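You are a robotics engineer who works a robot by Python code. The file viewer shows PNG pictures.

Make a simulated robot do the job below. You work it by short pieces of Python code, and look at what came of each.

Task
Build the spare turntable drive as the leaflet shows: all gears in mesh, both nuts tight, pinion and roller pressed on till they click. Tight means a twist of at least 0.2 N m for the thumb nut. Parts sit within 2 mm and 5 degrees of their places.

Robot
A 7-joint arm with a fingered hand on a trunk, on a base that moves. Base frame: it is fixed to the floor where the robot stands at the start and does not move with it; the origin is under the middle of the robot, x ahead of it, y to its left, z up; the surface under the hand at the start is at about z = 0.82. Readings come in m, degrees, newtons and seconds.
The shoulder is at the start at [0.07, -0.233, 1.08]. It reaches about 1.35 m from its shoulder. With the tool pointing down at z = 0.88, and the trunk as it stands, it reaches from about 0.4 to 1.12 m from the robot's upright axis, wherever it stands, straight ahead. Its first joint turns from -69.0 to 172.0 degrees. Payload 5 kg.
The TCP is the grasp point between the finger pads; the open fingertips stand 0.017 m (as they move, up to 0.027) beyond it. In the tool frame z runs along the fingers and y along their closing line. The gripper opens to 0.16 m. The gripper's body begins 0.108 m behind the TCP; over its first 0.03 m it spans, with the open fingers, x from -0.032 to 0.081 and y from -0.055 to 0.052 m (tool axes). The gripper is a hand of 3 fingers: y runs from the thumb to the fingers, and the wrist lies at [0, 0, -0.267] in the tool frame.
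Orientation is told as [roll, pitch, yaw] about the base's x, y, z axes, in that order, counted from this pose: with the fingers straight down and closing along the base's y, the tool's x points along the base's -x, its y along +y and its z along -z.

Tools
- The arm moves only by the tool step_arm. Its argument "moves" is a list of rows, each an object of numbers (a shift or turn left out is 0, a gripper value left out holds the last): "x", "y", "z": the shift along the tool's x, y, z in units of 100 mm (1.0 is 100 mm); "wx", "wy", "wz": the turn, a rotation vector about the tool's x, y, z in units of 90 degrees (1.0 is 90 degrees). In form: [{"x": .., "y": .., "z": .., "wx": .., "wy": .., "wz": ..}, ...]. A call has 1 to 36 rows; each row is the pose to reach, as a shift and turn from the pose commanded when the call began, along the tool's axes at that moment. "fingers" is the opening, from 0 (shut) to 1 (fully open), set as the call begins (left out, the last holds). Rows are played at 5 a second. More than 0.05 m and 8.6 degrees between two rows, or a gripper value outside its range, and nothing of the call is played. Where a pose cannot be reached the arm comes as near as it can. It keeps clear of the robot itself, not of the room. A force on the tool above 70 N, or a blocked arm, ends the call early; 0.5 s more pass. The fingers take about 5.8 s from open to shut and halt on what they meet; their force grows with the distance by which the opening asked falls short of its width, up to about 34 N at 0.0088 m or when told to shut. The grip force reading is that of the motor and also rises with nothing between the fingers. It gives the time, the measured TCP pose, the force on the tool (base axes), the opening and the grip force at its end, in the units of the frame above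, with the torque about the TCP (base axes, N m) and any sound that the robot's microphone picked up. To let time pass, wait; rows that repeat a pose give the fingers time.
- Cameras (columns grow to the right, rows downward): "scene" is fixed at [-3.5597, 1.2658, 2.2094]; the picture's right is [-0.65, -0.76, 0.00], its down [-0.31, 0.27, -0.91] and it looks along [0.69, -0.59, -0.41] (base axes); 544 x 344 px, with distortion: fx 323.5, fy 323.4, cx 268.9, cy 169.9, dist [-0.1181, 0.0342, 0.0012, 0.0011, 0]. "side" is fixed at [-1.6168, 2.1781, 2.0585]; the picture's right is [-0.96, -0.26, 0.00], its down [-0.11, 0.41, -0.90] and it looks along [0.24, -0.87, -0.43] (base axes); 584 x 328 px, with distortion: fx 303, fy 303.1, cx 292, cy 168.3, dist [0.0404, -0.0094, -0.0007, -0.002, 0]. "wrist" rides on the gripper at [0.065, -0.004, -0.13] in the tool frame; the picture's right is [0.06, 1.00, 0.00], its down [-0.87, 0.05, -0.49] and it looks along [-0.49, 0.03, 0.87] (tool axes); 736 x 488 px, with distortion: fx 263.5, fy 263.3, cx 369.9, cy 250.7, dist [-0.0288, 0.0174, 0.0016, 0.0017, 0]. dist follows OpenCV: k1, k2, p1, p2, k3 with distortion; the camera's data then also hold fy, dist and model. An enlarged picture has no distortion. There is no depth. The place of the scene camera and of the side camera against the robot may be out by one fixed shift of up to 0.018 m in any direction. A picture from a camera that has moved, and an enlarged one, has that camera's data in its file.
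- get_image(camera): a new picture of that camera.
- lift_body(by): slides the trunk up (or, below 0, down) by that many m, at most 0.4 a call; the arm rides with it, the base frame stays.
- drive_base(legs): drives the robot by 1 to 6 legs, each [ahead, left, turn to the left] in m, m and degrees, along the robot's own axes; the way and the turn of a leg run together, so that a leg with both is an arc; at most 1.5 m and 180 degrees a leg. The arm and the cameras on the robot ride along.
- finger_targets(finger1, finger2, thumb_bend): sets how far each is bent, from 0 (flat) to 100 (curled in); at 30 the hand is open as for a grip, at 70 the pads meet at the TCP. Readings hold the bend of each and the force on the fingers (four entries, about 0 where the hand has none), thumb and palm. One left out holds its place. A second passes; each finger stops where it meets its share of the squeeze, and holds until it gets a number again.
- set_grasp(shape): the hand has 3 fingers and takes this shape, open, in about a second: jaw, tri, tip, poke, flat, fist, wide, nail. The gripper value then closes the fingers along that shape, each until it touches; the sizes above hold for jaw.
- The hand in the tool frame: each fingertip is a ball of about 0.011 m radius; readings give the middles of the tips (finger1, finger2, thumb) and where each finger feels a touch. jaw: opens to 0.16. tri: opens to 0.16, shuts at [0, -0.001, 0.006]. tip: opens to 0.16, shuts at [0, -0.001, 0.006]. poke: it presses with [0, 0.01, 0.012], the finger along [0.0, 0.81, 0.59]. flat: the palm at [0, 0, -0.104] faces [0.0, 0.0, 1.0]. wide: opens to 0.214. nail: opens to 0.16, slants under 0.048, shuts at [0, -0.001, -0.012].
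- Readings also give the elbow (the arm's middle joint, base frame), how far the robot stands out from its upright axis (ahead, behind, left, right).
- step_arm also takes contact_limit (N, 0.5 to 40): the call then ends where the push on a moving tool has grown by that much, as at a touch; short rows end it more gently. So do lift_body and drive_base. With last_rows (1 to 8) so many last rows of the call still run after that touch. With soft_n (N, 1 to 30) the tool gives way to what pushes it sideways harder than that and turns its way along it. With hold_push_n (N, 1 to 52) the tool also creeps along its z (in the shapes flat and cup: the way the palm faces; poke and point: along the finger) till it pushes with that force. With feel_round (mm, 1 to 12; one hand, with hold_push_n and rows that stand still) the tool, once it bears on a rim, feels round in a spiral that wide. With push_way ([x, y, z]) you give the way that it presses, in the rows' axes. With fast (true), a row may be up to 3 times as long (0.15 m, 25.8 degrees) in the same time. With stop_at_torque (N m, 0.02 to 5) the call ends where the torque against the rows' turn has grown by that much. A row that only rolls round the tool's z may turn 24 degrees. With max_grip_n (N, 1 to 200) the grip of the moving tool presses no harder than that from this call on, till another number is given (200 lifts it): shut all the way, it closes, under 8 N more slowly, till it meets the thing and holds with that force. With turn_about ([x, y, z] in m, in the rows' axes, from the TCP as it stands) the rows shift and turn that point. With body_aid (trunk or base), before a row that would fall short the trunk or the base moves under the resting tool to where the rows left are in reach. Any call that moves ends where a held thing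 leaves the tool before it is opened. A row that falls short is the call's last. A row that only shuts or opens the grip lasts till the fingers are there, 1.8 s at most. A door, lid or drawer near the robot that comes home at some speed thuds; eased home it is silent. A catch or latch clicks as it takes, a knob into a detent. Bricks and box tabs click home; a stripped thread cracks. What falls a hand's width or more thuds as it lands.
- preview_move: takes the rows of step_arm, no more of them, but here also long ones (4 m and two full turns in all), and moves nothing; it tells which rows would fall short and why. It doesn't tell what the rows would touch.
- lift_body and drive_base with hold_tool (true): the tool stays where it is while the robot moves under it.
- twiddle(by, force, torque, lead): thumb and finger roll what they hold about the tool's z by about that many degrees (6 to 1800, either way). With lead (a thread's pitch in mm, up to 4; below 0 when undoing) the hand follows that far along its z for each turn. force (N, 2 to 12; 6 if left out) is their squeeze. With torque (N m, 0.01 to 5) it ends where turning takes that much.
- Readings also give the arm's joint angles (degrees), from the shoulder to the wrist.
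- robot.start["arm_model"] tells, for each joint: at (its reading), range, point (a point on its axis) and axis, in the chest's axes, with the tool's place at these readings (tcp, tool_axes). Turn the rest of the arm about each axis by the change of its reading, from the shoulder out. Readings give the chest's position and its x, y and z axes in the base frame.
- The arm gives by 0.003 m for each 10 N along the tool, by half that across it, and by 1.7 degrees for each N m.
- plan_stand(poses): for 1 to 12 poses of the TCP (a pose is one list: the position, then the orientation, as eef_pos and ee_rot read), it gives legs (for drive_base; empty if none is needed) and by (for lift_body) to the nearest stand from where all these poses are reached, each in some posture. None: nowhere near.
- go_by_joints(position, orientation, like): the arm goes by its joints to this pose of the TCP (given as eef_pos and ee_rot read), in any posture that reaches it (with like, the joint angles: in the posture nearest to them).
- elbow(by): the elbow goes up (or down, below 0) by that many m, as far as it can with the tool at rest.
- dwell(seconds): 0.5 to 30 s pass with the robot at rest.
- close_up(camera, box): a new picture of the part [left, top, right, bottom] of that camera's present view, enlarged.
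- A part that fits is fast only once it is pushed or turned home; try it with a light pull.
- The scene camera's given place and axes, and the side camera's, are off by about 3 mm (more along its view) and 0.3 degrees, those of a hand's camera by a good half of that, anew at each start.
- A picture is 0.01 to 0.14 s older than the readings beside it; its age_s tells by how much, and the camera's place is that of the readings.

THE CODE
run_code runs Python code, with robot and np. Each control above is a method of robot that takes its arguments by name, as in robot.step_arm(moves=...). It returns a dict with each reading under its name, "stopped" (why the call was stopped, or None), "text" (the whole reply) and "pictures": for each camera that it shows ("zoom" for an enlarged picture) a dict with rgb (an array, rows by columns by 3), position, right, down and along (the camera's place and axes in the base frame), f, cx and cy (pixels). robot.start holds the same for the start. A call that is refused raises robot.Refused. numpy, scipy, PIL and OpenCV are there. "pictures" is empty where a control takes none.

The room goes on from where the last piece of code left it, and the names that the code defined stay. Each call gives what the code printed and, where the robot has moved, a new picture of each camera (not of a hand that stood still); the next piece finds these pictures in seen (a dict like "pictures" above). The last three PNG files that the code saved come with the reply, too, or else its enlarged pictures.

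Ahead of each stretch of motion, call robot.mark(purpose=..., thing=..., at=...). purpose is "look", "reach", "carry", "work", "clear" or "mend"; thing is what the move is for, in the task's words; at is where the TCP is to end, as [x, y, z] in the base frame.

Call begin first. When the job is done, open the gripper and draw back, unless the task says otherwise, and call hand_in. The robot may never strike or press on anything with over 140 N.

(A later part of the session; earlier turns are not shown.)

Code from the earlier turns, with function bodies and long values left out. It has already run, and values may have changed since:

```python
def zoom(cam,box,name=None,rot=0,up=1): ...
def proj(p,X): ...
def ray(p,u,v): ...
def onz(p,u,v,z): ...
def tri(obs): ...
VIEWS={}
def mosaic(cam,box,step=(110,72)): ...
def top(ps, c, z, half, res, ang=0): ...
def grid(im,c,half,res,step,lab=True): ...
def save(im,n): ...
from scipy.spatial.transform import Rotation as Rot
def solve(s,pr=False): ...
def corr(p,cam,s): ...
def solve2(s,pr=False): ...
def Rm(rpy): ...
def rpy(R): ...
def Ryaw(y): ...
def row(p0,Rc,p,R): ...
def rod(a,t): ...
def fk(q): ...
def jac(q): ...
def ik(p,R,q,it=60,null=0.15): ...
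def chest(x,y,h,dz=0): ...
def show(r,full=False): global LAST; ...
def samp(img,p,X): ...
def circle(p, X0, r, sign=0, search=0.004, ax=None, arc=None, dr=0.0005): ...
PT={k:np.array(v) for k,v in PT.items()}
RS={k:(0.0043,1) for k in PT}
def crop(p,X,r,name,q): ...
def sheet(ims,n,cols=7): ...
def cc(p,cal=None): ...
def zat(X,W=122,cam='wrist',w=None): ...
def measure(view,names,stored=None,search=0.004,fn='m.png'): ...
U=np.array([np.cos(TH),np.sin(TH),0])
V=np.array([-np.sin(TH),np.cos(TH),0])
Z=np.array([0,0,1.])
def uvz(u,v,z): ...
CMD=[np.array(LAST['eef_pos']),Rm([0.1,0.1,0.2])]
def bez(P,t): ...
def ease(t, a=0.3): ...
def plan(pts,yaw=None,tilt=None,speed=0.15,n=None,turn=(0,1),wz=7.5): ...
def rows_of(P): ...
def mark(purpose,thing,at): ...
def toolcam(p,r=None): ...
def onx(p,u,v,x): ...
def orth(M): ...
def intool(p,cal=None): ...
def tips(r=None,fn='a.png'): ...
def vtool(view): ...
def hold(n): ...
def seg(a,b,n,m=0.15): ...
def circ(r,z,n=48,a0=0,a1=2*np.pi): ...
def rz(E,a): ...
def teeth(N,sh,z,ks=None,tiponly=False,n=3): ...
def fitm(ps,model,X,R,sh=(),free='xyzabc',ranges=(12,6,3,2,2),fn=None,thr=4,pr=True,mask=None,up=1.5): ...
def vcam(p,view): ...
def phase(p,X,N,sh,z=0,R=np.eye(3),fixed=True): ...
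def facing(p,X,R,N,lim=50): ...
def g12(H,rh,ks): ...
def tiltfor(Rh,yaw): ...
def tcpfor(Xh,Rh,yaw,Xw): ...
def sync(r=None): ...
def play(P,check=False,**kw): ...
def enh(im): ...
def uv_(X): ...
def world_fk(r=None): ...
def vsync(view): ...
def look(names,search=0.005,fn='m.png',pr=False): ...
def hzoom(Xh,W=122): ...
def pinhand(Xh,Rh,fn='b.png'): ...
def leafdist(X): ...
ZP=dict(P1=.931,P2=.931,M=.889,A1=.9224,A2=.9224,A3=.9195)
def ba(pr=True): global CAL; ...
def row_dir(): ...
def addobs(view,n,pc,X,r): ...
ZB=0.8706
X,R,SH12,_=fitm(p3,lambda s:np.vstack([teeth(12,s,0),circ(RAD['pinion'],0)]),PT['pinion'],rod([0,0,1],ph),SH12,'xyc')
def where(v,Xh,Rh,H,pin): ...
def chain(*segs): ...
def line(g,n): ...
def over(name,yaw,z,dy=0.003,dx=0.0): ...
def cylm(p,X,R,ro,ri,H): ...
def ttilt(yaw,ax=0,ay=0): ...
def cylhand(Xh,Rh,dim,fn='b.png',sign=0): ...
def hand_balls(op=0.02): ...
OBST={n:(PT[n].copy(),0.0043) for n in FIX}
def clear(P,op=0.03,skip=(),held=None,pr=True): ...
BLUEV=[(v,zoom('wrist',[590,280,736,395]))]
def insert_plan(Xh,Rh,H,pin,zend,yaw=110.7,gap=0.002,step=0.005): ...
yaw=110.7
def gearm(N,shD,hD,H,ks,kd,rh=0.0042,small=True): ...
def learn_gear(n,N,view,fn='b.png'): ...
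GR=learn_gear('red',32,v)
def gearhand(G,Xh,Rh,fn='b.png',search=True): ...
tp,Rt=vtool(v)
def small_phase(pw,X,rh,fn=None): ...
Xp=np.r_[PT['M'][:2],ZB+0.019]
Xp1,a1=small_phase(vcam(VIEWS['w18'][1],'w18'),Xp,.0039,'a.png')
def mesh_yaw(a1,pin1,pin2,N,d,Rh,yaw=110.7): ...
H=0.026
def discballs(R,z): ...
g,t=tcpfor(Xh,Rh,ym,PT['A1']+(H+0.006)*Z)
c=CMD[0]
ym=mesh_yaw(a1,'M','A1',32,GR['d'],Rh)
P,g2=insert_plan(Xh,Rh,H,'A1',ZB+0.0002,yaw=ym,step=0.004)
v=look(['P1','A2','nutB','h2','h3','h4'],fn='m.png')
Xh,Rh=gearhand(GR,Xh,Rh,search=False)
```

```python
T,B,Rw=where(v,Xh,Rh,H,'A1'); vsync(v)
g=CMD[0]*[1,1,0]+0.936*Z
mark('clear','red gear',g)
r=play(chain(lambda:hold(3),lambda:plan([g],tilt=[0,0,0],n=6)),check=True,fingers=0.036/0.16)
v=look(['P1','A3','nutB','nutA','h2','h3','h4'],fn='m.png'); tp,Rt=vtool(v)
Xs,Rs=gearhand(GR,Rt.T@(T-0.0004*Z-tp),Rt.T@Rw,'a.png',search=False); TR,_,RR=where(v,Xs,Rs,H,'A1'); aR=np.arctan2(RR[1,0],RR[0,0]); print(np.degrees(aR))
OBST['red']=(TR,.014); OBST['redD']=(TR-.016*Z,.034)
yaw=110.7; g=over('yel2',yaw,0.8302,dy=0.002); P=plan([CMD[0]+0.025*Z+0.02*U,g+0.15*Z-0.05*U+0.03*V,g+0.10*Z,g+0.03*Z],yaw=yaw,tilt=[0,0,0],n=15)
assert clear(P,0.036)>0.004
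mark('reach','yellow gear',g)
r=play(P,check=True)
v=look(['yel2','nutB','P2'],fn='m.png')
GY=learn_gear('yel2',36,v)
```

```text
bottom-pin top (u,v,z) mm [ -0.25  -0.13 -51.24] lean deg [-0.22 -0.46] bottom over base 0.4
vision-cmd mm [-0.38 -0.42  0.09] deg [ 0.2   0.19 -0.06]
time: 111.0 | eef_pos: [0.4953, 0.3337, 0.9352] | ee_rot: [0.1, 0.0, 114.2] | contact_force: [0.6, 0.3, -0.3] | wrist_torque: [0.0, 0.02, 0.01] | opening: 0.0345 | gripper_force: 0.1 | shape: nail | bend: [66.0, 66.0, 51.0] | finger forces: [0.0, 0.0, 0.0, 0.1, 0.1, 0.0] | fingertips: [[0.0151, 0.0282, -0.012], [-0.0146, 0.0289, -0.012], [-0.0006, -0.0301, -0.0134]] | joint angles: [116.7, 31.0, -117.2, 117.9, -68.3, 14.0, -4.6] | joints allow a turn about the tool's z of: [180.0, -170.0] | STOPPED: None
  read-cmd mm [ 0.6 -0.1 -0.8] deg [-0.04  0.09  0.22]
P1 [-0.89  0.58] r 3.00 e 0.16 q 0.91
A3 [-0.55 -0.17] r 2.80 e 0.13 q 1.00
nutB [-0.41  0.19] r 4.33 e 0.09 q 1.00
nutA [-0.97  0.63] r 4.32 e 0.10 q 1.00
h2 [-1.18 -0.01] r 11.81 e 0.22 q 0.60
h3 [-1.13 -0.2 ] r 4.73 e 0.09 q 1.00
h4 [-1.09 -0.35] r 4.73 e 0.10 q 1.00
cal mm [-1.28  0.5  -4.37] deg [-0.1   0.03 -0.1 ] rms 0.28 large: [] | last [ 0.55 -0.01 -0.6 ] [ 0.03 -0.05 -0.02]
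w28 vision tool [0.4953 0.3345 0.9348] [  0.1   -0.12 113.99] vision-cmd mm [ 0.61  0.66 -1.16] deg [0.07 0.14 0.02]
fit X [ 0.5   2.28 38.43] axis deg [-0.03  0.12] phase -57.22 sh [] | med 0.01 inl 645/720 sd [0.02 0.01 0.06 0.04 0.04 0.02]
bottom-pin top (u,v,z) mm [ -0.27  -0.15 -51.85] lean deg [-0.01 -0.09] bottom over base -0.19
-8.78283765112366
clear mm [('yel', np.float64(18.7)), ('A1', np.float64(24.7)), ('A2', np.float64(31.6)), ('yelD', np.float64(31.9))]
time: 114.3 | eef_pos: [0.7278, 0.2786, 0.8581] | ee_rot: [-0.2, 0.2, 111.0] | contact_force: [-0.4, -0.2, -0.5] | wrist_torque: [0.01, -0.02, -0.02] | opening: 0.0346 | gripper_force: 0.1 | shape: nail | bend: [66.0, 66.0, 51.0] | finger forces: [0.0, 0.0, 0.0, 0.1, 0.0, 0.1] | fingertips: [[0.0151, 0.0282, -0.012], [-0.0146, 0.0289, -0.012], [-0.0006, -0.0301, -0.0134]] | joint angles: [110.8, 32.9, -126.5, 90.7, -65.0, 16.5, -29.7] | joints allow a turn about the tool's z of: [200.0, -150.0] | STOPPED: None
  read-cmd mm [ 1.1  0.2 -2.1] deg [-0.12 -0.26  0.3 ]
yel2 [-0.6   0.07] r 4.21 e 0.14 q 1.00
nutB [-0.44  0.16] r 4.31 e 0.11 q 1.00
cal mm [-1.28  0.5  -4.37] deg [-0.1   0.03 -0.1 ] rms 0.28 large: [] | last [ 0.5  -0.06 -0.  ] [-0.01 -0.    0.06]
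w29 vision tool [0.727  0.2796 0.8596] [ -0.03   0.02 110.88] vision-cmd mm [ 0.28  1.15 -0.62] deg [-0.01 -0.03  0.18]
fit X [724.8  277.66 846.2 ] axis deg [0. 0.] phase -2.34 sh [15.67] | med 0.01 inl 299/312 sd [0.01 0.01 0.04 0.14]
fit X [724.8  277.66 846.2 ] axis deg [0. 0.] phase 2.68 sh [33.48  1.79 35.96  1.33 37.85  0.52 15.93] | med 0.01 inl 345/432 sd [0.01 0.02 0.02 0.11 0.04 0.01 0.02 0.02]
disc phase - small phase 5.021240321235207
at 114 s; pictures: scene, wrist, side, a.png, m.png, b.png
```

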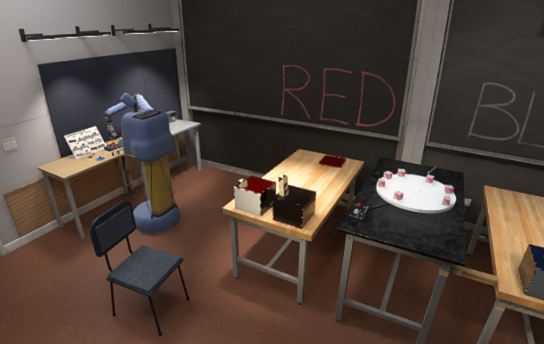

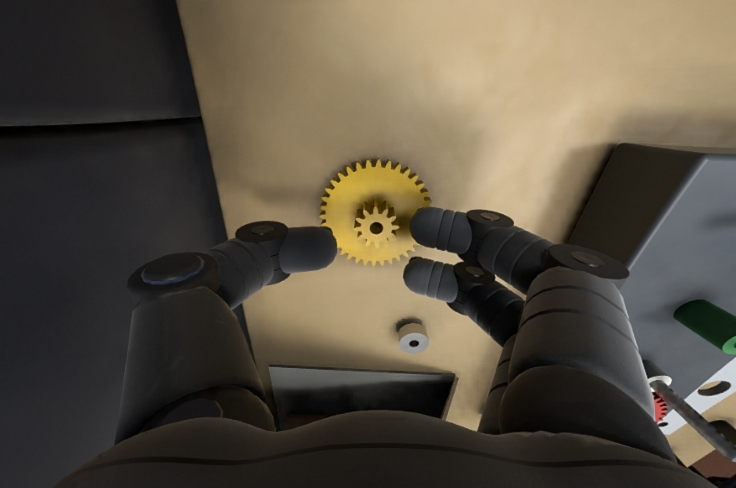

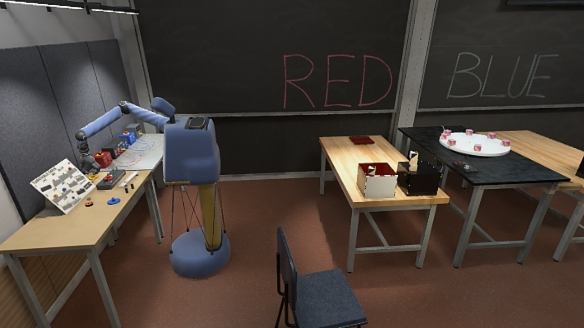

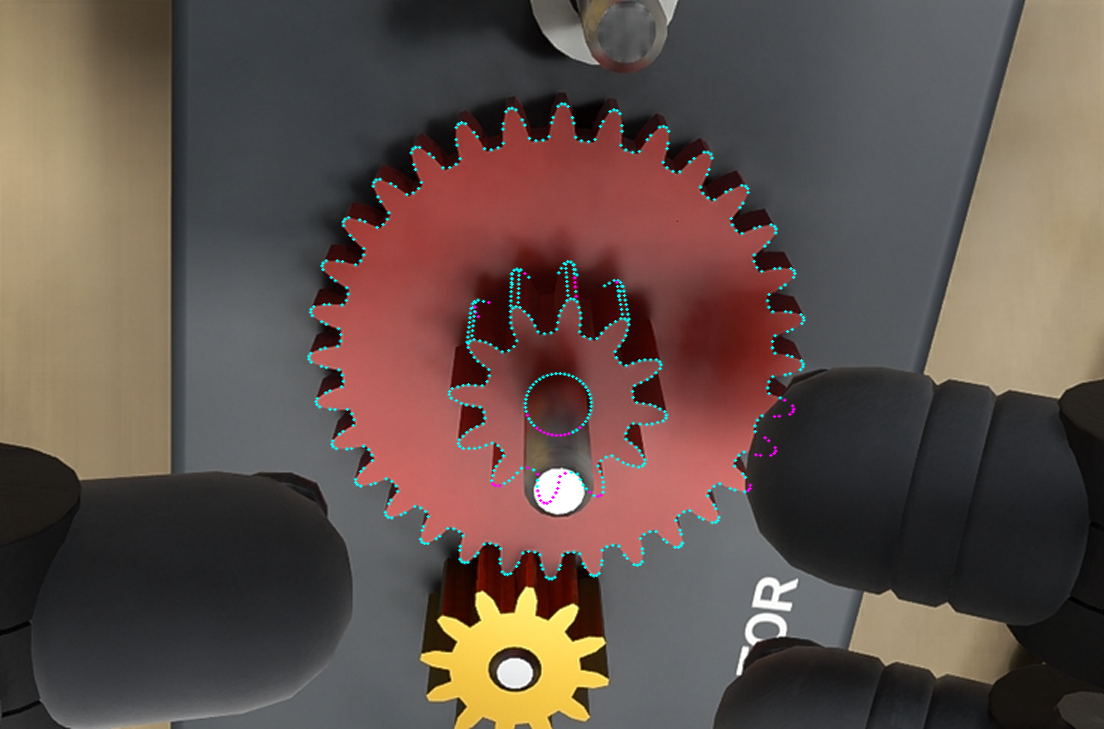

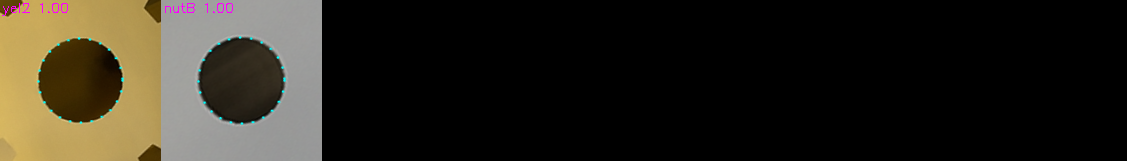

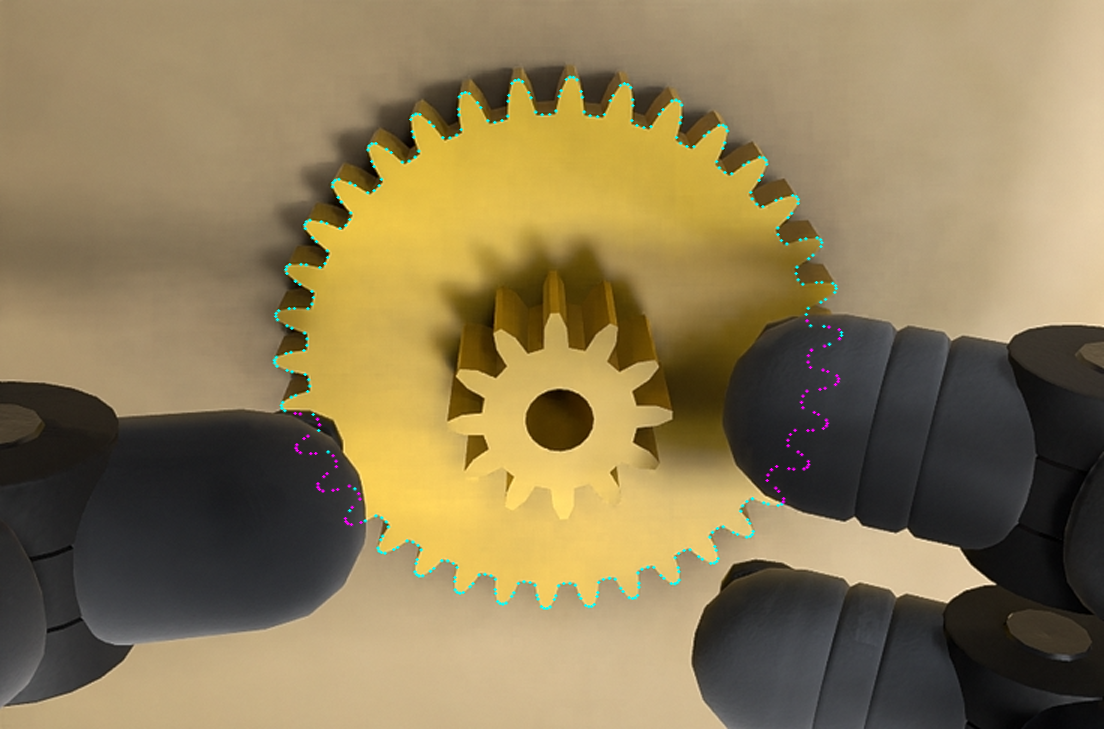

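```python
GY['sh']=np.array([33.55,1.79,36.01,1.34,37.93,0.52]); GY['hD']=0.016; GY['d']=np.radians(5.0)
vsync(v)
g=over('yel2',yaw,0.8302,dy=0.0018)
mark('reach','yellow gear',g)
r=play(plan([g+0.02*Z,g],yaw=yaw,tilt=ttilt(yaw,-1.0),n=5),check=True)
r=play(hold(7),fingers=0,max_grip_n=6,hold_push_n=1.5)
tp,Rt=np.array(r['eef_pos']),Rm(r['ee_rot'])
Xh,Rh=gearhand(GY,np.array([0.0002,0.0018,-0.016]),Rt.T@GY['R'])
```

```text
vision-cmd mm [ 0.28  1.15 -0.62] deg [-0.01 -0.03  0.18]
time: 115.7 | eef_pos: [0.7248, 0.2775, 0.8294] | ee_rot: [1.0, 0.1, 110.6] | contact_force: [0.3, -0.4, 0.7] | wrist_torque: [0.0, 0.01, 0.01] | opening: 0.0346 | gripper_force: 0.2 | shape: nail | bend: [66.0, 66.0, 51.0] | finger forces: [0.0, 0.1, 0.1, 0.1, 0.1, 0.1] | fingertips: [[0.0151, 0.0282, -0.012], [-0.0146, 0.0289, -0.012], [-0.0006, -0.0301, -0.0134]] | joint angles: [107.1, 33.4, -123.9, 89.2, -66.5, 14.9, -30.8] | joints allow a turn about the tool's z of: [210.0, -150.0] | STOPPED: None
  read-cmd mm [-1.6 -0.8 -0.8] deg [-0.09 -0.04 -0.1 ]
time: 118.9 | eef_pos: [0.7264, 0.2766, 0.83] | ee_rot: [0.9, 0.2, 110.6] | contact_force: [-0.1, -0.4, 0.9] | mean force: [-0.3, -0.24, 1.26] | wrist_torque: [-0.01, -0.01, -0.03] | opening: 0.018 | gripper_force: 4.3 | shape: nail | bend: [71.0, 71.0, 55.0] | finger forces: [2.2, 1.8, 0.0, 0.0, 3.4, 0.0] | fingertips: [[0.0154, 0.0184, -0.0118], [-0.0149, 0.0175, -0.0117], [-0.0001, -0.0232, -0.0133]] | touch: [[0.0092, 0.0121, -0.0117], [-0.0115, 0.0102, -0.0122], [-0.0024, -0.0134, -0.0129]] | joint angles: [106.9, 33.3, -123.9, 89.0, -66.4, 14.9, -30.9] | joints allow a turn about the tool's z of: [210.0, -150.0] | STOPPED: None
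  resync: planned end [0.7264 0.2783 0.8302]
fit X [ -0.49   1.78 -16.84] axis deg [-0.01  1.03] phase -68.09 sh [] | med 0.02 inl 556/744 sd [0.02 0.01 0.03 0.03 0.03 0.01]
at 119 s; pictures: scene, wrist, side, b.png
```

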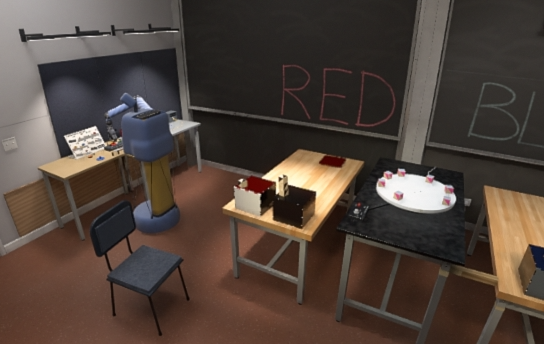

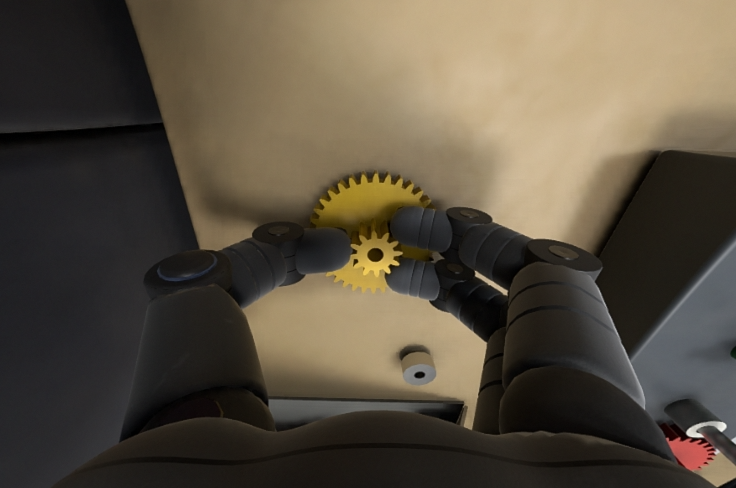

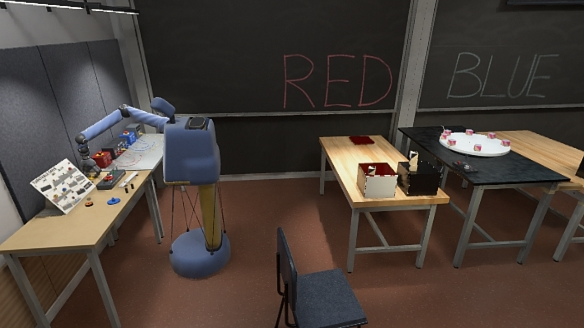

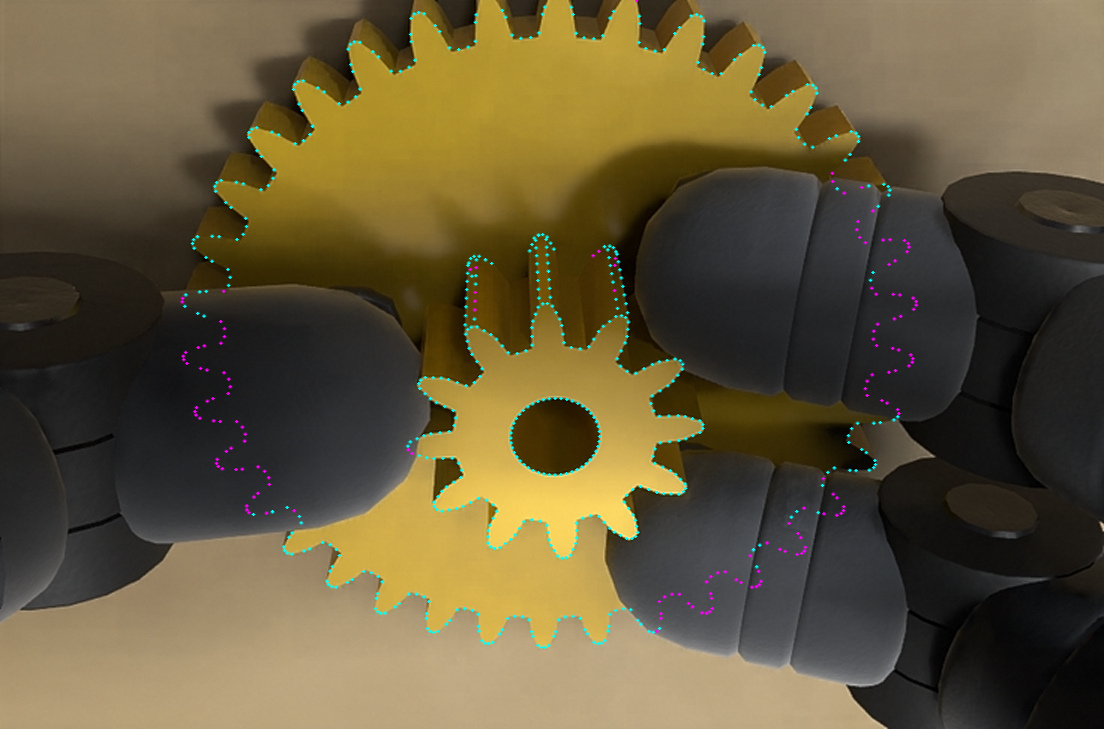

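```python
ym=mesh_yaw(aR,'A1','A2',36,GY['d'],Rh); print(ym)
del OBST['yel'],OBST['yelD']
g,t=tcpfor(Xh,Rh,ym,PT['A2']+(H+0.007)*Z); c=CMD[0]
P=plan([c+0.09*Z,c+0.14*Z-0.03*U,g+0.04*Z+0.04*U,g+0.025*Z,g],yaw=ym,tilt=t,n=19,turn=(0.15,0.9))
assert clear(P,0.016,held=discballs(.038,.004))>0.005
mark('carry','yellow gear',g)
r=play(P,check=True)
v=look(['P1','A1','A3','nutB','nutA','h3','h4','h5'],fn='m.png',search=0.004)
Xh,Rh=gearhand(GY,Xh,Rh); where(v,Xh,Rh,H,'A2'); print(mesh_yaw(aR,'A1','A2',36,GY['d'],Rh))
```

```text
112.43240715564721
clear mm [('A1', np.float64(10.8)), ('A3', np.float64(17.1)), ('A2', np.float64(19.9)), ('red', np.float64(32.5))]
time: 123.1 | eef_pos: [0.512, 0.2881, 0.9369] | ee_rot: [1.2, 0.1, 112.6] | contact_force: [-0.3, -0.2, -0.6] | wrist_torque: [-0.01, 0.02, 0.01] | opening: 0.0173 | gripper_force: 5.7 | shape: nail | bend: [72.0, 72.0, 55.0] | finger forces: [2.2, 2.3, 0.0, 0.0, 4.1, 0.0] | fingertips: [[0.0154, 0.0184, -0.0118], [-0.0149, 0.0175, -0.0117], [-0.0001, -0.0232, -0.0133]] | touch: [[0.0101, 0.0116, -0.0125], [-0.0116, 0.0101, -0.0122], [-0.0017, -0.0127, -0.0133]] | joint angles: [118.2, 35.3, -119.1, 118.9, -69.0, 15.0, -6.9] | joints allow a turn about the tool's z of: [180.0, -170.0] | STOPPED: None
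  read-cmd mm [-0.2  0.1 -1.5] deg [-0.17  0.11  0.17]
P1 [-1.36  0.93] r 2.99 e 0.24 q 0.81
A1 [-1.53  1.23] r 2.46 e 0.47 q 0.52
A3 [-1.27  0.8 ] r 2.79 e 0.12 q 1.00
nutB [-1.4   0.84] r 4.32 e 0.07 q 1.00
nutA [-1.49  0.96] r 4.31 e 0.11 q 1.00
h3 [-1.5   0.76] r 4.72 e 0.11 q 1.00
h4 [-1.41  0.73] r 4.71 e 0.11 q 1.00
h5 [-1.37  0.67] r 4.72 e 0.11 q 1.00
cal mm [-1.28  0.5  -4.37] deg [-0.1   0.03 -0.1 ] rms 0.28 large: [] | last [ 1.23 -0.77 -0.05] [ 0.   -0.05 -0.02]
w30 vision tool [0.5123 0.2892 0.9377] [  1.13   0.04 112.4 ] vision-cmd mm [ 0.05  1.17 -0.68] deg [-0.09  0.07 -0.03]
fit X [ -0.5    1.44 -16.18] axis deg [0.45 0.69] phase -68.21 sh [] | med 0.24 inl 555/744 sd [0.02 0.01 0.03 0.03 0.03 0.01]
bottom-pin top (u,v,z) mm [0.63 1.25 5.65] lean deg [ 0.45 -0.39] bottom over base 57.33
112.3189973131222
at 123 s; pictures: scene, wrist, side, m.png, b.png
```

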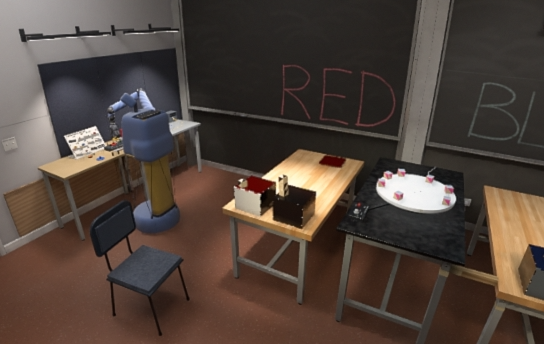

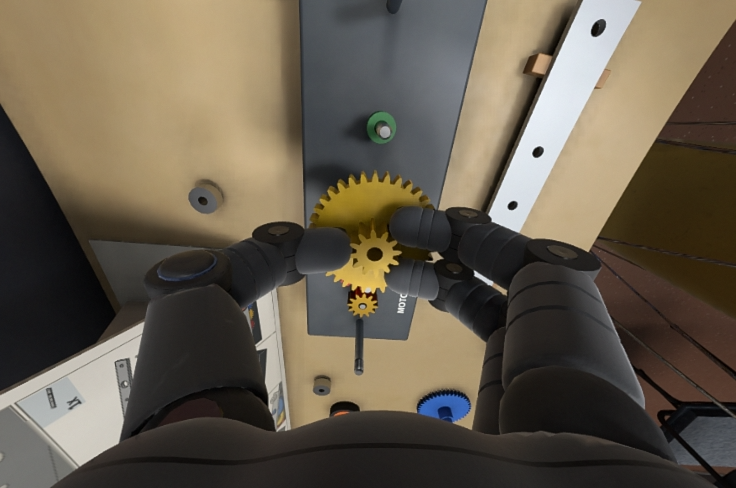

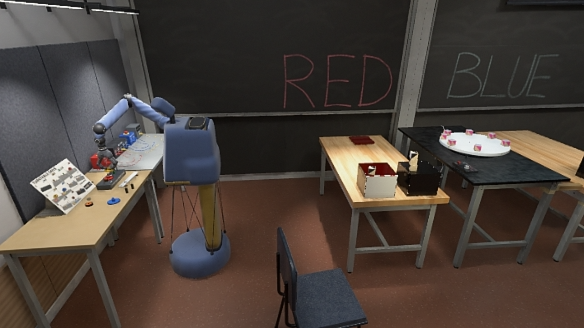

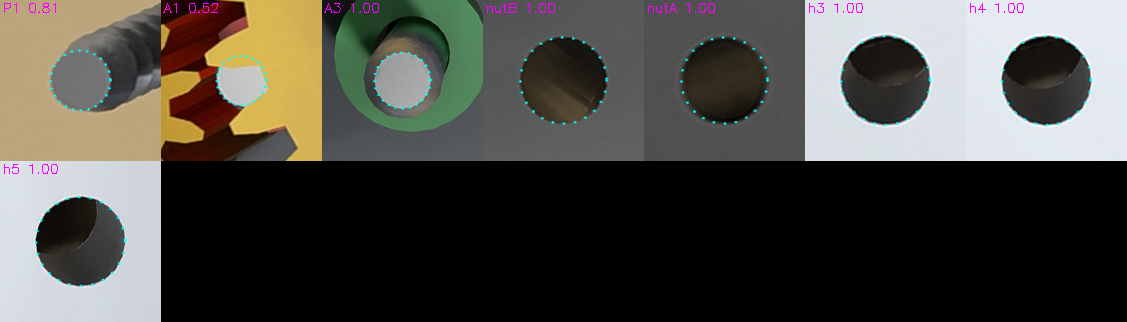

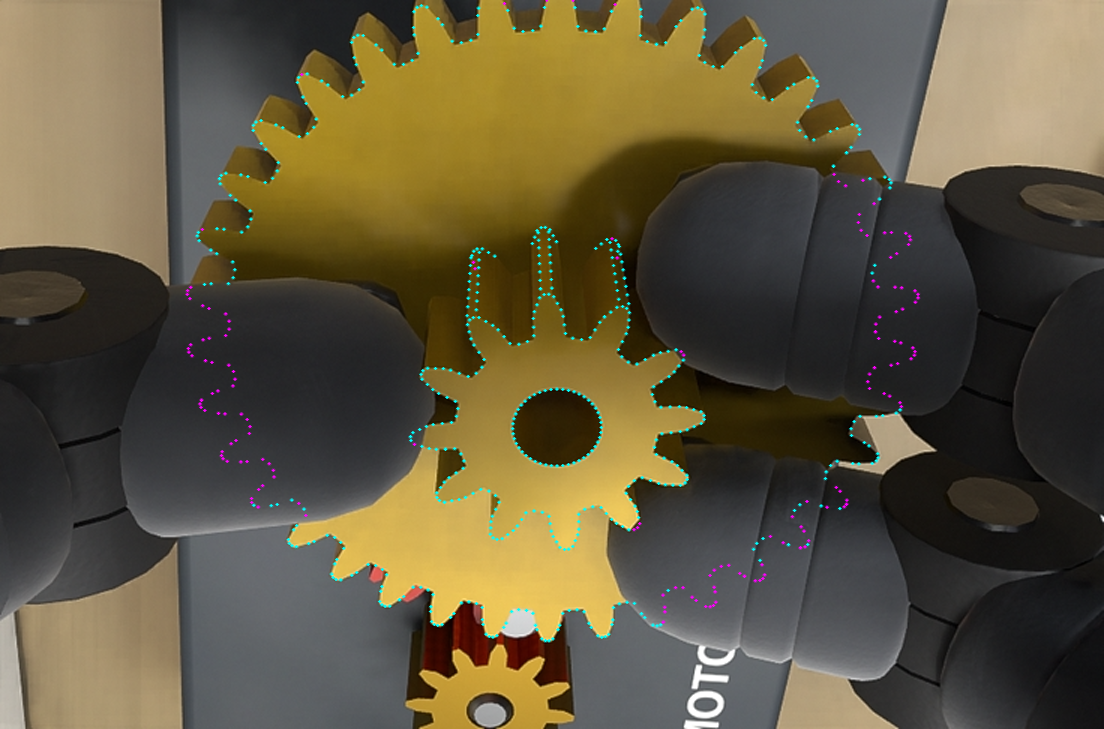

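```python
vsync(v); ym=mesh_yaw(aR,'A1','A2',36,GY['d'],Rh)
P,g2=insert_plan(Xh,Rh,H,'A2',ZB+0.012,yaw=ym,step=0.004)
mark('carry','yellow gear',g2)
r=play(P,check=True,contact_limit=3.5)
v=look(['A1','A3','nutB','h3','h4','h5'],fn='m.png')
Xh,Rh=gearhand(GY,Xh,Rh,search=False); T,B,Rw=where(v,Xh,Rh,H,'A2')
save(np.hstack([BLUEV[0][1]['rgb'][:480],BLUEV[1][1]['rgb'][:480]]),'a.png')
```

```text
vision-cmd mm [ 0.05  1.17 -0.68] deg [-0.09  0.07 -0.03]
time: 127.0 | eef_pos: [0.5117, 0.2864, 0.8921] | ee_rot: [1.0, 0.5, 112.5] | contact_force: [0.4, 0.3, 0.4] | wrist_torque: [-0.03, 0.03, 0.03] | opening: 0.0172 | gripper_force: 5.5 | shape: nail | bend: [72.0, 72.0, 55.0] | finger forces: [2.1, 2.5, 0.0, 0.0, 4.3, 0.1] | fingertips: [[0.0154, 0.0184, -0.0118], [-0.0149, 0.0175, -0.0117], [-0.0001, -0.0232, -0.0133]] | touch: [[0.0094, 0.0117, -0.0122], [-0.0116, 0.0102, -0.012], [-0.0014, -0.0133, -0.0128]] | joint angles: [115.0, 34.7, -120.9, 118.7, -67.2, 11.0, -6.8] | joints allow a turn about the tool's z of: [180.0, -170.0] | STOPPED: None
  read-cmd mm [-0.3 -1.4 -0.3] deg [-0.16  0.27  0.18]
A1 [-0.82  1.01] r 2.79 e 0.19 q 0.99
A3 [-0.99  1.2 ] r 2.78 e 0.20 q 1.00
nutB [-1.09  0.99] r 4.31 e 0.09 q 1.00
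h3 [-0.9   1.47] r 4.71 e 0.13 q 1.00
h4 [-0.86  1.53] r 4.70 e 0.12 q 1.00
cal mm [-1.28  0.5  -4.37] deg [-0.1   0.03 -0.1 ] rms 0.28 large: [] | last [ 0.97 -1.21  0.27] [-0.07 -0.03  0.06]
w31 vision tool [0.5121 0.2876 0.8928] [  0.96   0.44 112.41] vision-cmd mm [ 0.08 -0.27  0.43] deg [-0.09  0.26  0.09]
fit X [ -0.53   1.46 -16.17] axis deg [0.43 0.73] phase -68.09 sh [] | med 0.24 inl 530/744 sd [0.02 0.01 0.04 0.03 0.03 0.01]
bottom-pin top (u,v,z) mm [ -0.05  -0.31 -39.24] lean deg [0.23 0.02] bottom over base 12.43
at 127 s; pictures: scene, wrist, side, m.png, b.png, a.png
```

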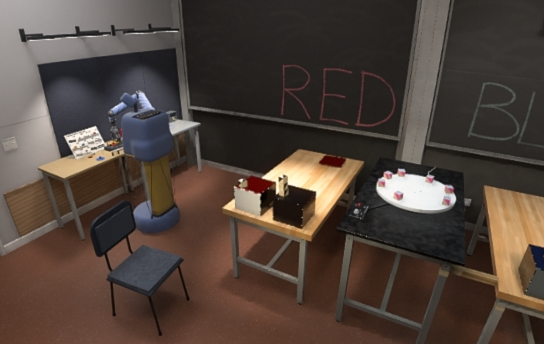

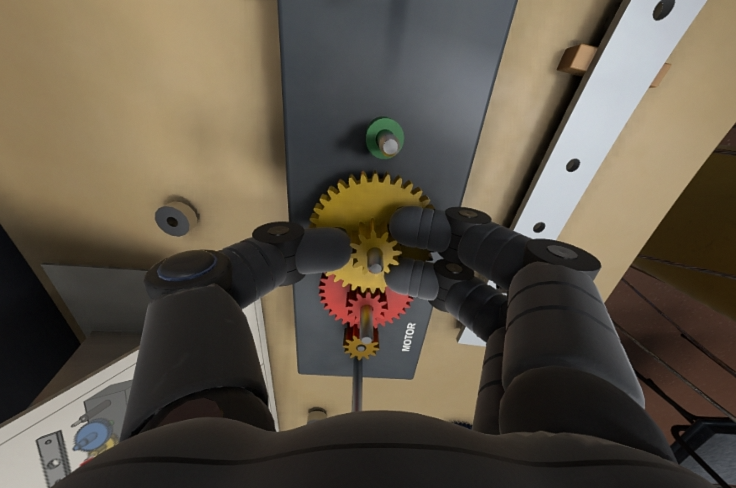

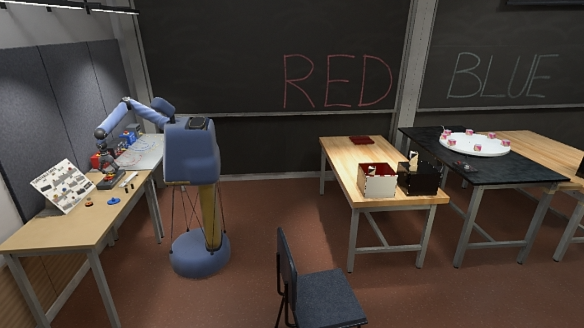

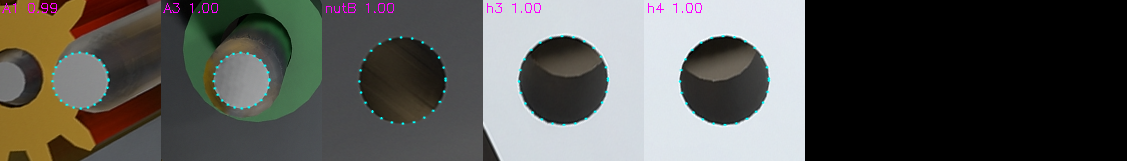

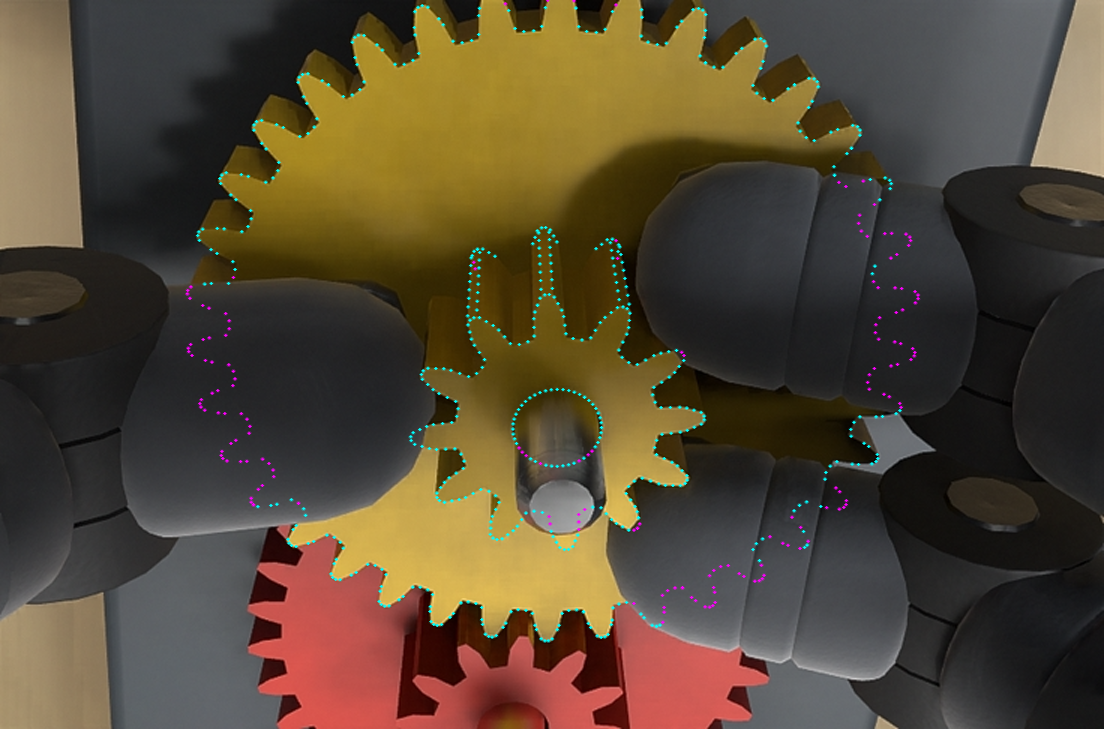

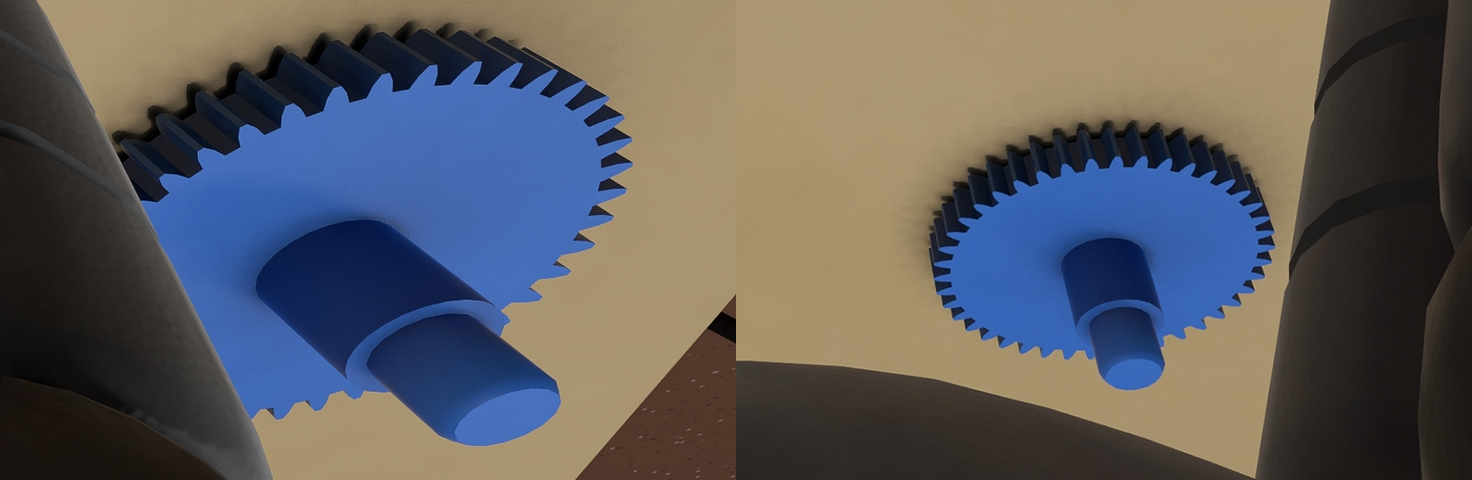

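```python
vsync(v)
g=CMD[0]*[1,1,0]+0.936*Z
mark('clear','yellow gear',g)
r=play(chain(lambda:hold(3),lambda:plan([g],tilt=[0,0,0],n=5)),check=True,fingers=0.034/0.16)
v=look(['P1','A1','A3','nutB','nutA','h3','h4','h5'],fn='m.png',search=0.004); tp,Rt=vtool(v)
Xs,Rs=gearhand(GY,Rt.T@(T-0.0004*Z-tp),Rt.T@Rw,'a.png',search=False); TY,_,RY=where(v,Xs,Rs,H,'A2'); aY=np.arctan2(RY[1,0],RY[0,0]); print(np.degrees(aY))
OBST['yel']=(TY,.014); OBST['yelD']=(TY-.016*Z,.038)
pb=[vcam(p,vw) for vw,p in BLUEV]
XB,e=tri([(pb[0],506,417),(pb[1],399,374)]); print(XB,e,XB[2]-0.8203)
SHB=np.array([39.55,1.82,42.01,1.34,43.93,0.52]); hB=XB[2]-0.8303
RB=rod([0,0,1],phase(pb[1],XB,42,SHB,-hB))
def bluem(s): return np.vstack([circ(s[0]/1000,0,40),circ(s[1]/1000,-s[2]/1000,50),teeth(42,SHB,-s[3]/1000,n=2)])
XB,RB,SB,_=fitm(pb,bluem,XB,RB,[6.8,11,14,hB*1000],'xyzc',ranges=(8,6,4,2,2),fn='b.png')
```

```text
vision-cmd mm [ 0.08 -0.27  0.43] deg [-0.09  0.26  0.09]
time: 129.8 | eef_pos: [0.5114, 0.2858, 0.9352] | ee_rot: [0.0, -0.3, 112.6] | contact_force: [0.5, 0.0, 0.1] | wrist_torque: [-0.03, -0.02, -0.01] | opening: 0.0312 | gripper_force: 0.0 | shape: nail | bend: [66.0, 67.0, 51.0] | finger forces: [0.1, 0.1, 0.0, 0.1, 0.0, 0.0] | fingertips: [[0.0151, 0.0268, -0.0113], [-0.0151, 0.027, -0.011], [0.0001, -0.0289, -0.0128]] | joint angles: [118.4, 35.8, -119.5, 119.8, -68.4, 13.7, -6.5] | joints allow a turn about the tool's z of: [180.0, -170.0] | STOPPED: None
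  read-cmd mm [-0.7 -1.8 -0.8] deg [0.28 0.11 0.19]
P1 [-2.15  3.15] r 3.03 e 0.20 q 0.83
A1 [-1.7   2.04] r 2.84 e 0.12 q 1.00
A3 [-1.19  0.75] r 2.82 e 0.10 q 1.00
nutB [-0.11  1.9 ] r 4.36 e 0.10 q 1.00
nutA [-1.87  3.54] r 4.32 e 0.13 q 1.00
h3 [-2.2   0.75] r 4.74 e 0.10 q 1.00
h4 [-2.11  0.38] r 4.74 e 0.10 q 1.00
h5 [-1.93 -0.25] r 4.75 e 0.10 q 1.00
cal mm [-1.28  0.5  -4.37] deg [-0.1   0.03 -0.1 ] rms 0.28 large: [] | last [ 1.01 -0.61 -1.87] [-0.01  0.04 -0.01]
w32 vision tool [0.5117 0.2876 0.9353] [  0.05  -0.19 112.39] vision-cmd mm [-0.37  0.05 -0.75] deg [ 0.16  0.12 -0.02]
fit X [-0.88  0.75 26.79] axis deg [-0.2  0.1] phase -67.89 sh [] | med 0.00 inl 619/744 sd [0.02 0.01 0.04 0.04 0.04 0.01]
bottom-pin top (u,v,z) mm [  0.18   0.18 -39.86] lean deg [-0.05  0.01] bottom over base 11.86
0.2827267826525774
[0.2389 0.5671 0.8578] [np.float64(1.6209807635056722e-05), np.float64(1.6209807635107846e-05)] 0.037498046872047386
fit X [240.07 566.6  858.38] axis deg [0. 0.] phase 1.36 sh [ 6.74 10.98 12.01 28.03] | med 0.25 inl 926/594 sd [0.03 0.01 0.02 0.01 0.02 0.02 0.02 0.01]
at 130 s; pictures: scene, wrist, side, m.png, a.png, b.png
```

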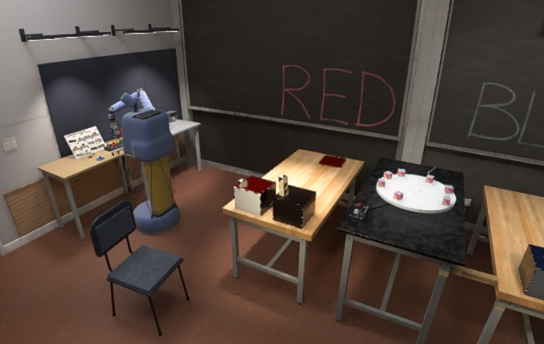

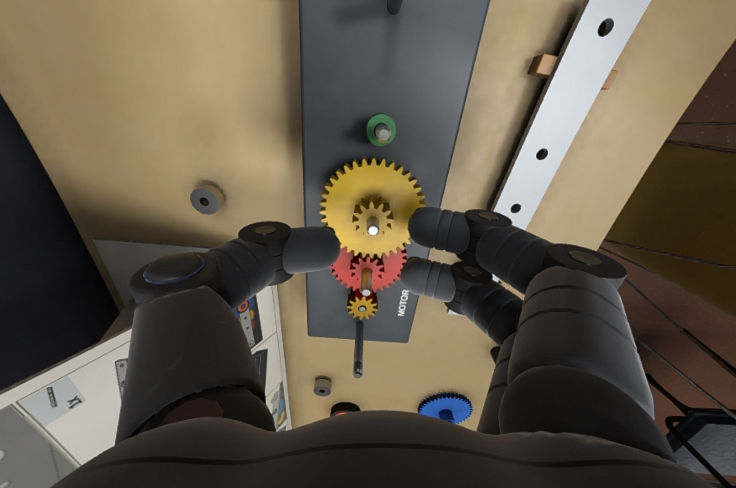

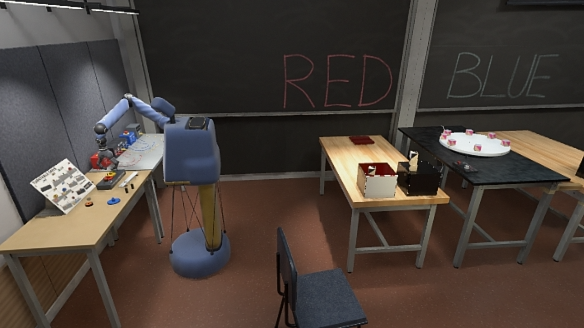

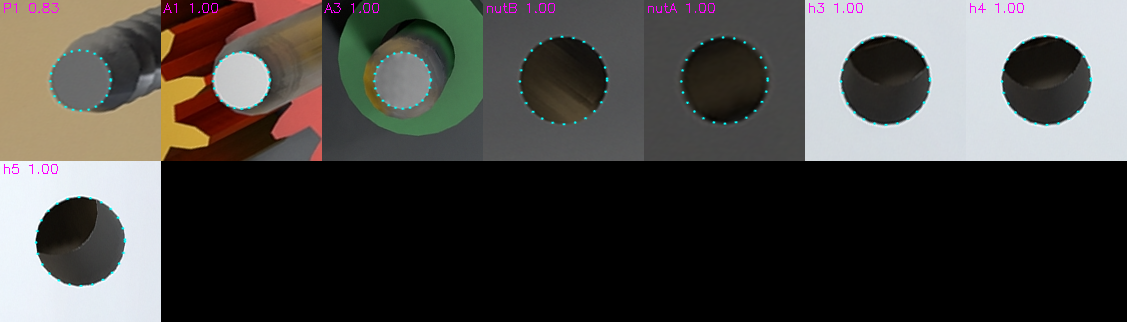

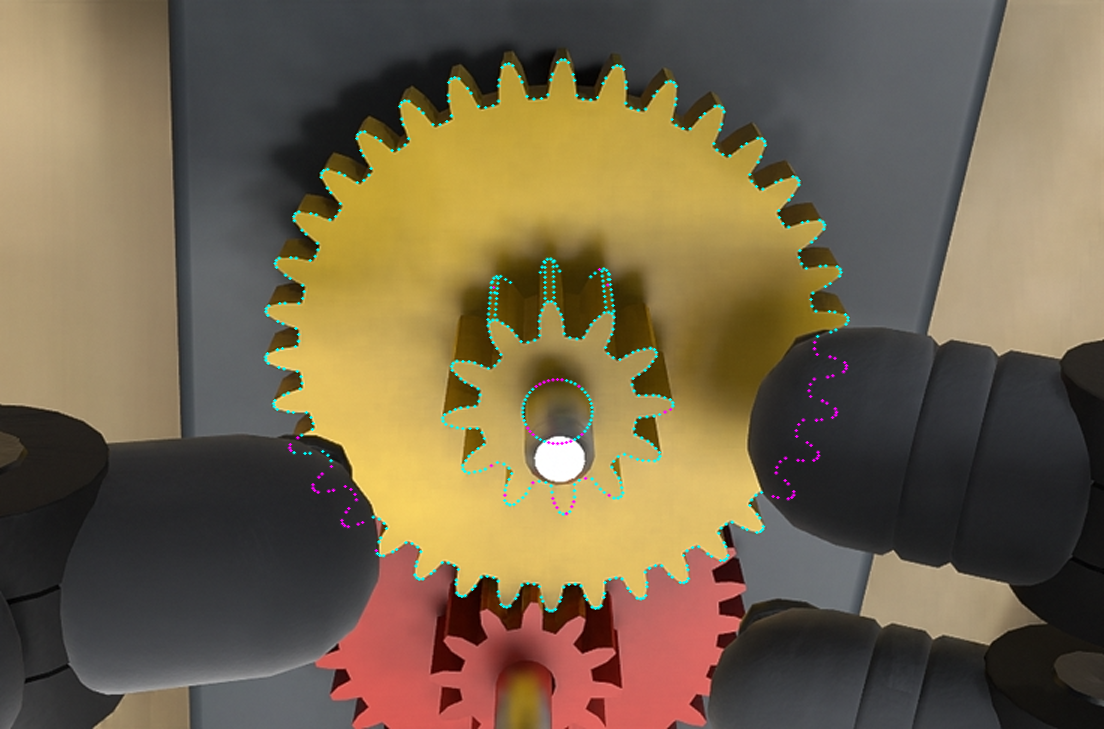

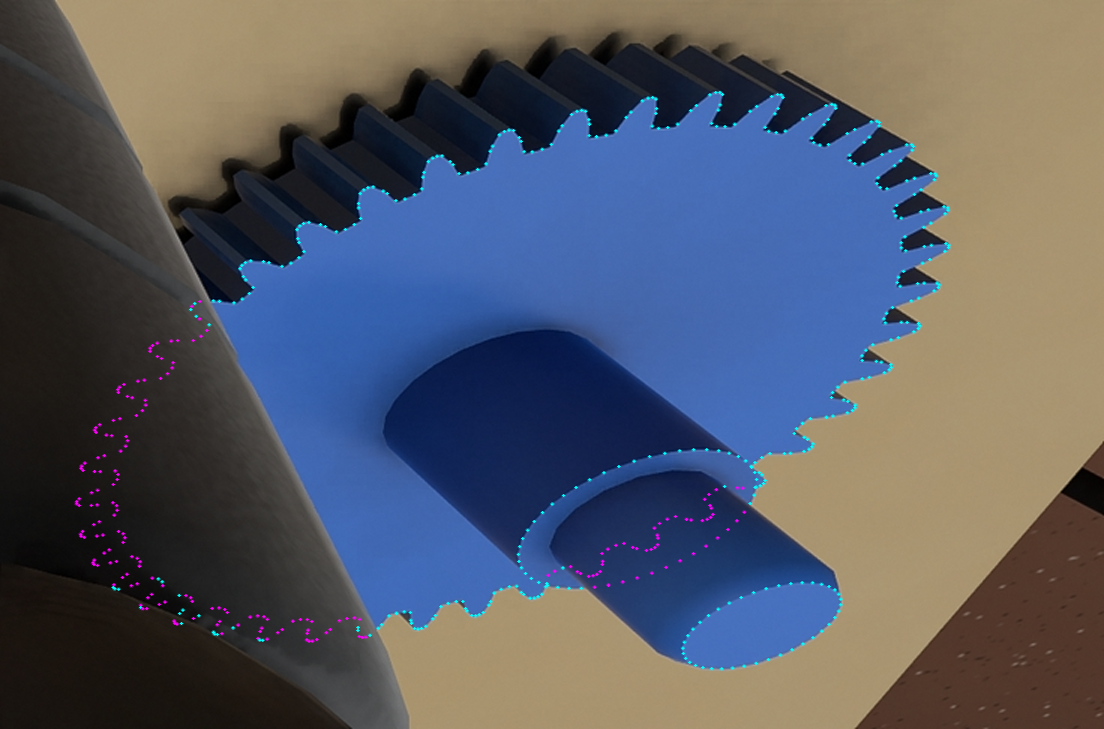

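```python
PT['blue']=XB.copy(); RS['blue']=(0.00674,0); ZP['blue']=0.8583
OBST['blue']=(XB,.011);OBST['blueD']=(XB-.028*Z,.044); OBST['sl1']=(PT['sl1'].copy(),.01)
yaw=110.7; g=over('blue',yaw,0.8302,dy=0.002); P=plan([CMD[0]+0.03*Z-0.02*U+0.02*V,g+0.15*Z+0.04*U-0.09*V,g+0.11*Z,g+0.042*Z],yaw=yaw,tilt=[0,0,0],n=17)
assert clear(P,0.036)>0.004
mark('reach','blue gear',g)
r=play(P,check=True)
v=look(['blue','nutA','roller','sl1'],fn='m.png')
def bluehand(Xh,Rh,fn='b.png',search=True,W=240):
    pt=hzoom(Xh+[0,0,0.026],W)
    if search: Xh,_,_,_=circle(pt,Xh,0.00674,0,0.003)
    E=np.vstack([bluem([6.74,10.98,12,28]),circ(.00674,0,40),circ(.01098,-.012,50)])
    return fitm(pt,lambda s:E,Xh,Rh,ranges=(9,7,5,3,2,2),fn=fn,thr=3)[:2]
tp,Rt=vtool(v); Xs,Rs=bluehand(Rt.T@(PT['blue']-tp),Rt.T@RB); print(tp+Rt@Xs,PT['blue'])
```

```text
clear mm [('blue', np.float64(20.7)), ('A2', np.float64(24.2)), ('A1', np.float64(29.9)), ('yel', np.float64(31.0))]
time: 133.4 | eef_pos: [0.2418, 0.5673, 0.8716] | ee_rot: [-0.2, -0.3, 110.9] | contact_force: [-0.2, -0.4, -0.3] | wrist_torque: [-0.02, 0.0, 0.0] | opening: 0.0312 | gripper_force: 0.1 | shape: nail | bend: [66.0, 67.0, 51.0] | finger forces: [0.1, 0.0, 0.1, 0.1, 0.0, 0.0] | fingertips: [[0.0146, 0.0265, -0.012], [-0.0151, 0.027, -0.011], [0.0001, -0.0289, -0.0128]] | joint angles: [109.4, -1.5, -109.2, 112.9, -64.5, 10.0, 27.9] | joints allow a turn about the tool's z of: [140.0, -210.0] | STOPPED: None
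  read-cmd mm [-0.1 -0.  -0.6] deg [ 0.35 -0.08  0.2 ]
blue [-0.8   0.08] r 6.76 e 0.31 q 0.93
nutA [-0.84 -0.27] r 4.32 e 0.08 q 1.00
roller [-0.59 -0.12] r 8.21 e 0.11 q 1.00
cal mm [-1.28  0.5  -4.37] deg [-0.1   0.03 -0.1 ] rms 0.28 large: [] | last [ 0.57  0.01 -0.03] [-0.06 -0.06  0.07]
w33 vision tool [0.2411 0.5675 0.8722] [ -0.12  -0.33 110.82] vision-cmd mm [-0.87  0.19  0.04] deg [0.35 0.01 0.12]
fit X [ 0.53  1.42 13.73] axis deg [-0.44 -0.04] phase -70.54 sh [] | med 0.01 inl 540/684 sd [0.02 0.02 0.04 0.04 0.03 0.01]
[0.2399 0.5666 0.8585] [0.2398 0.5667 0.8583]
at 133 s; pictures: scene, wrist, side, m.png, b.png
```

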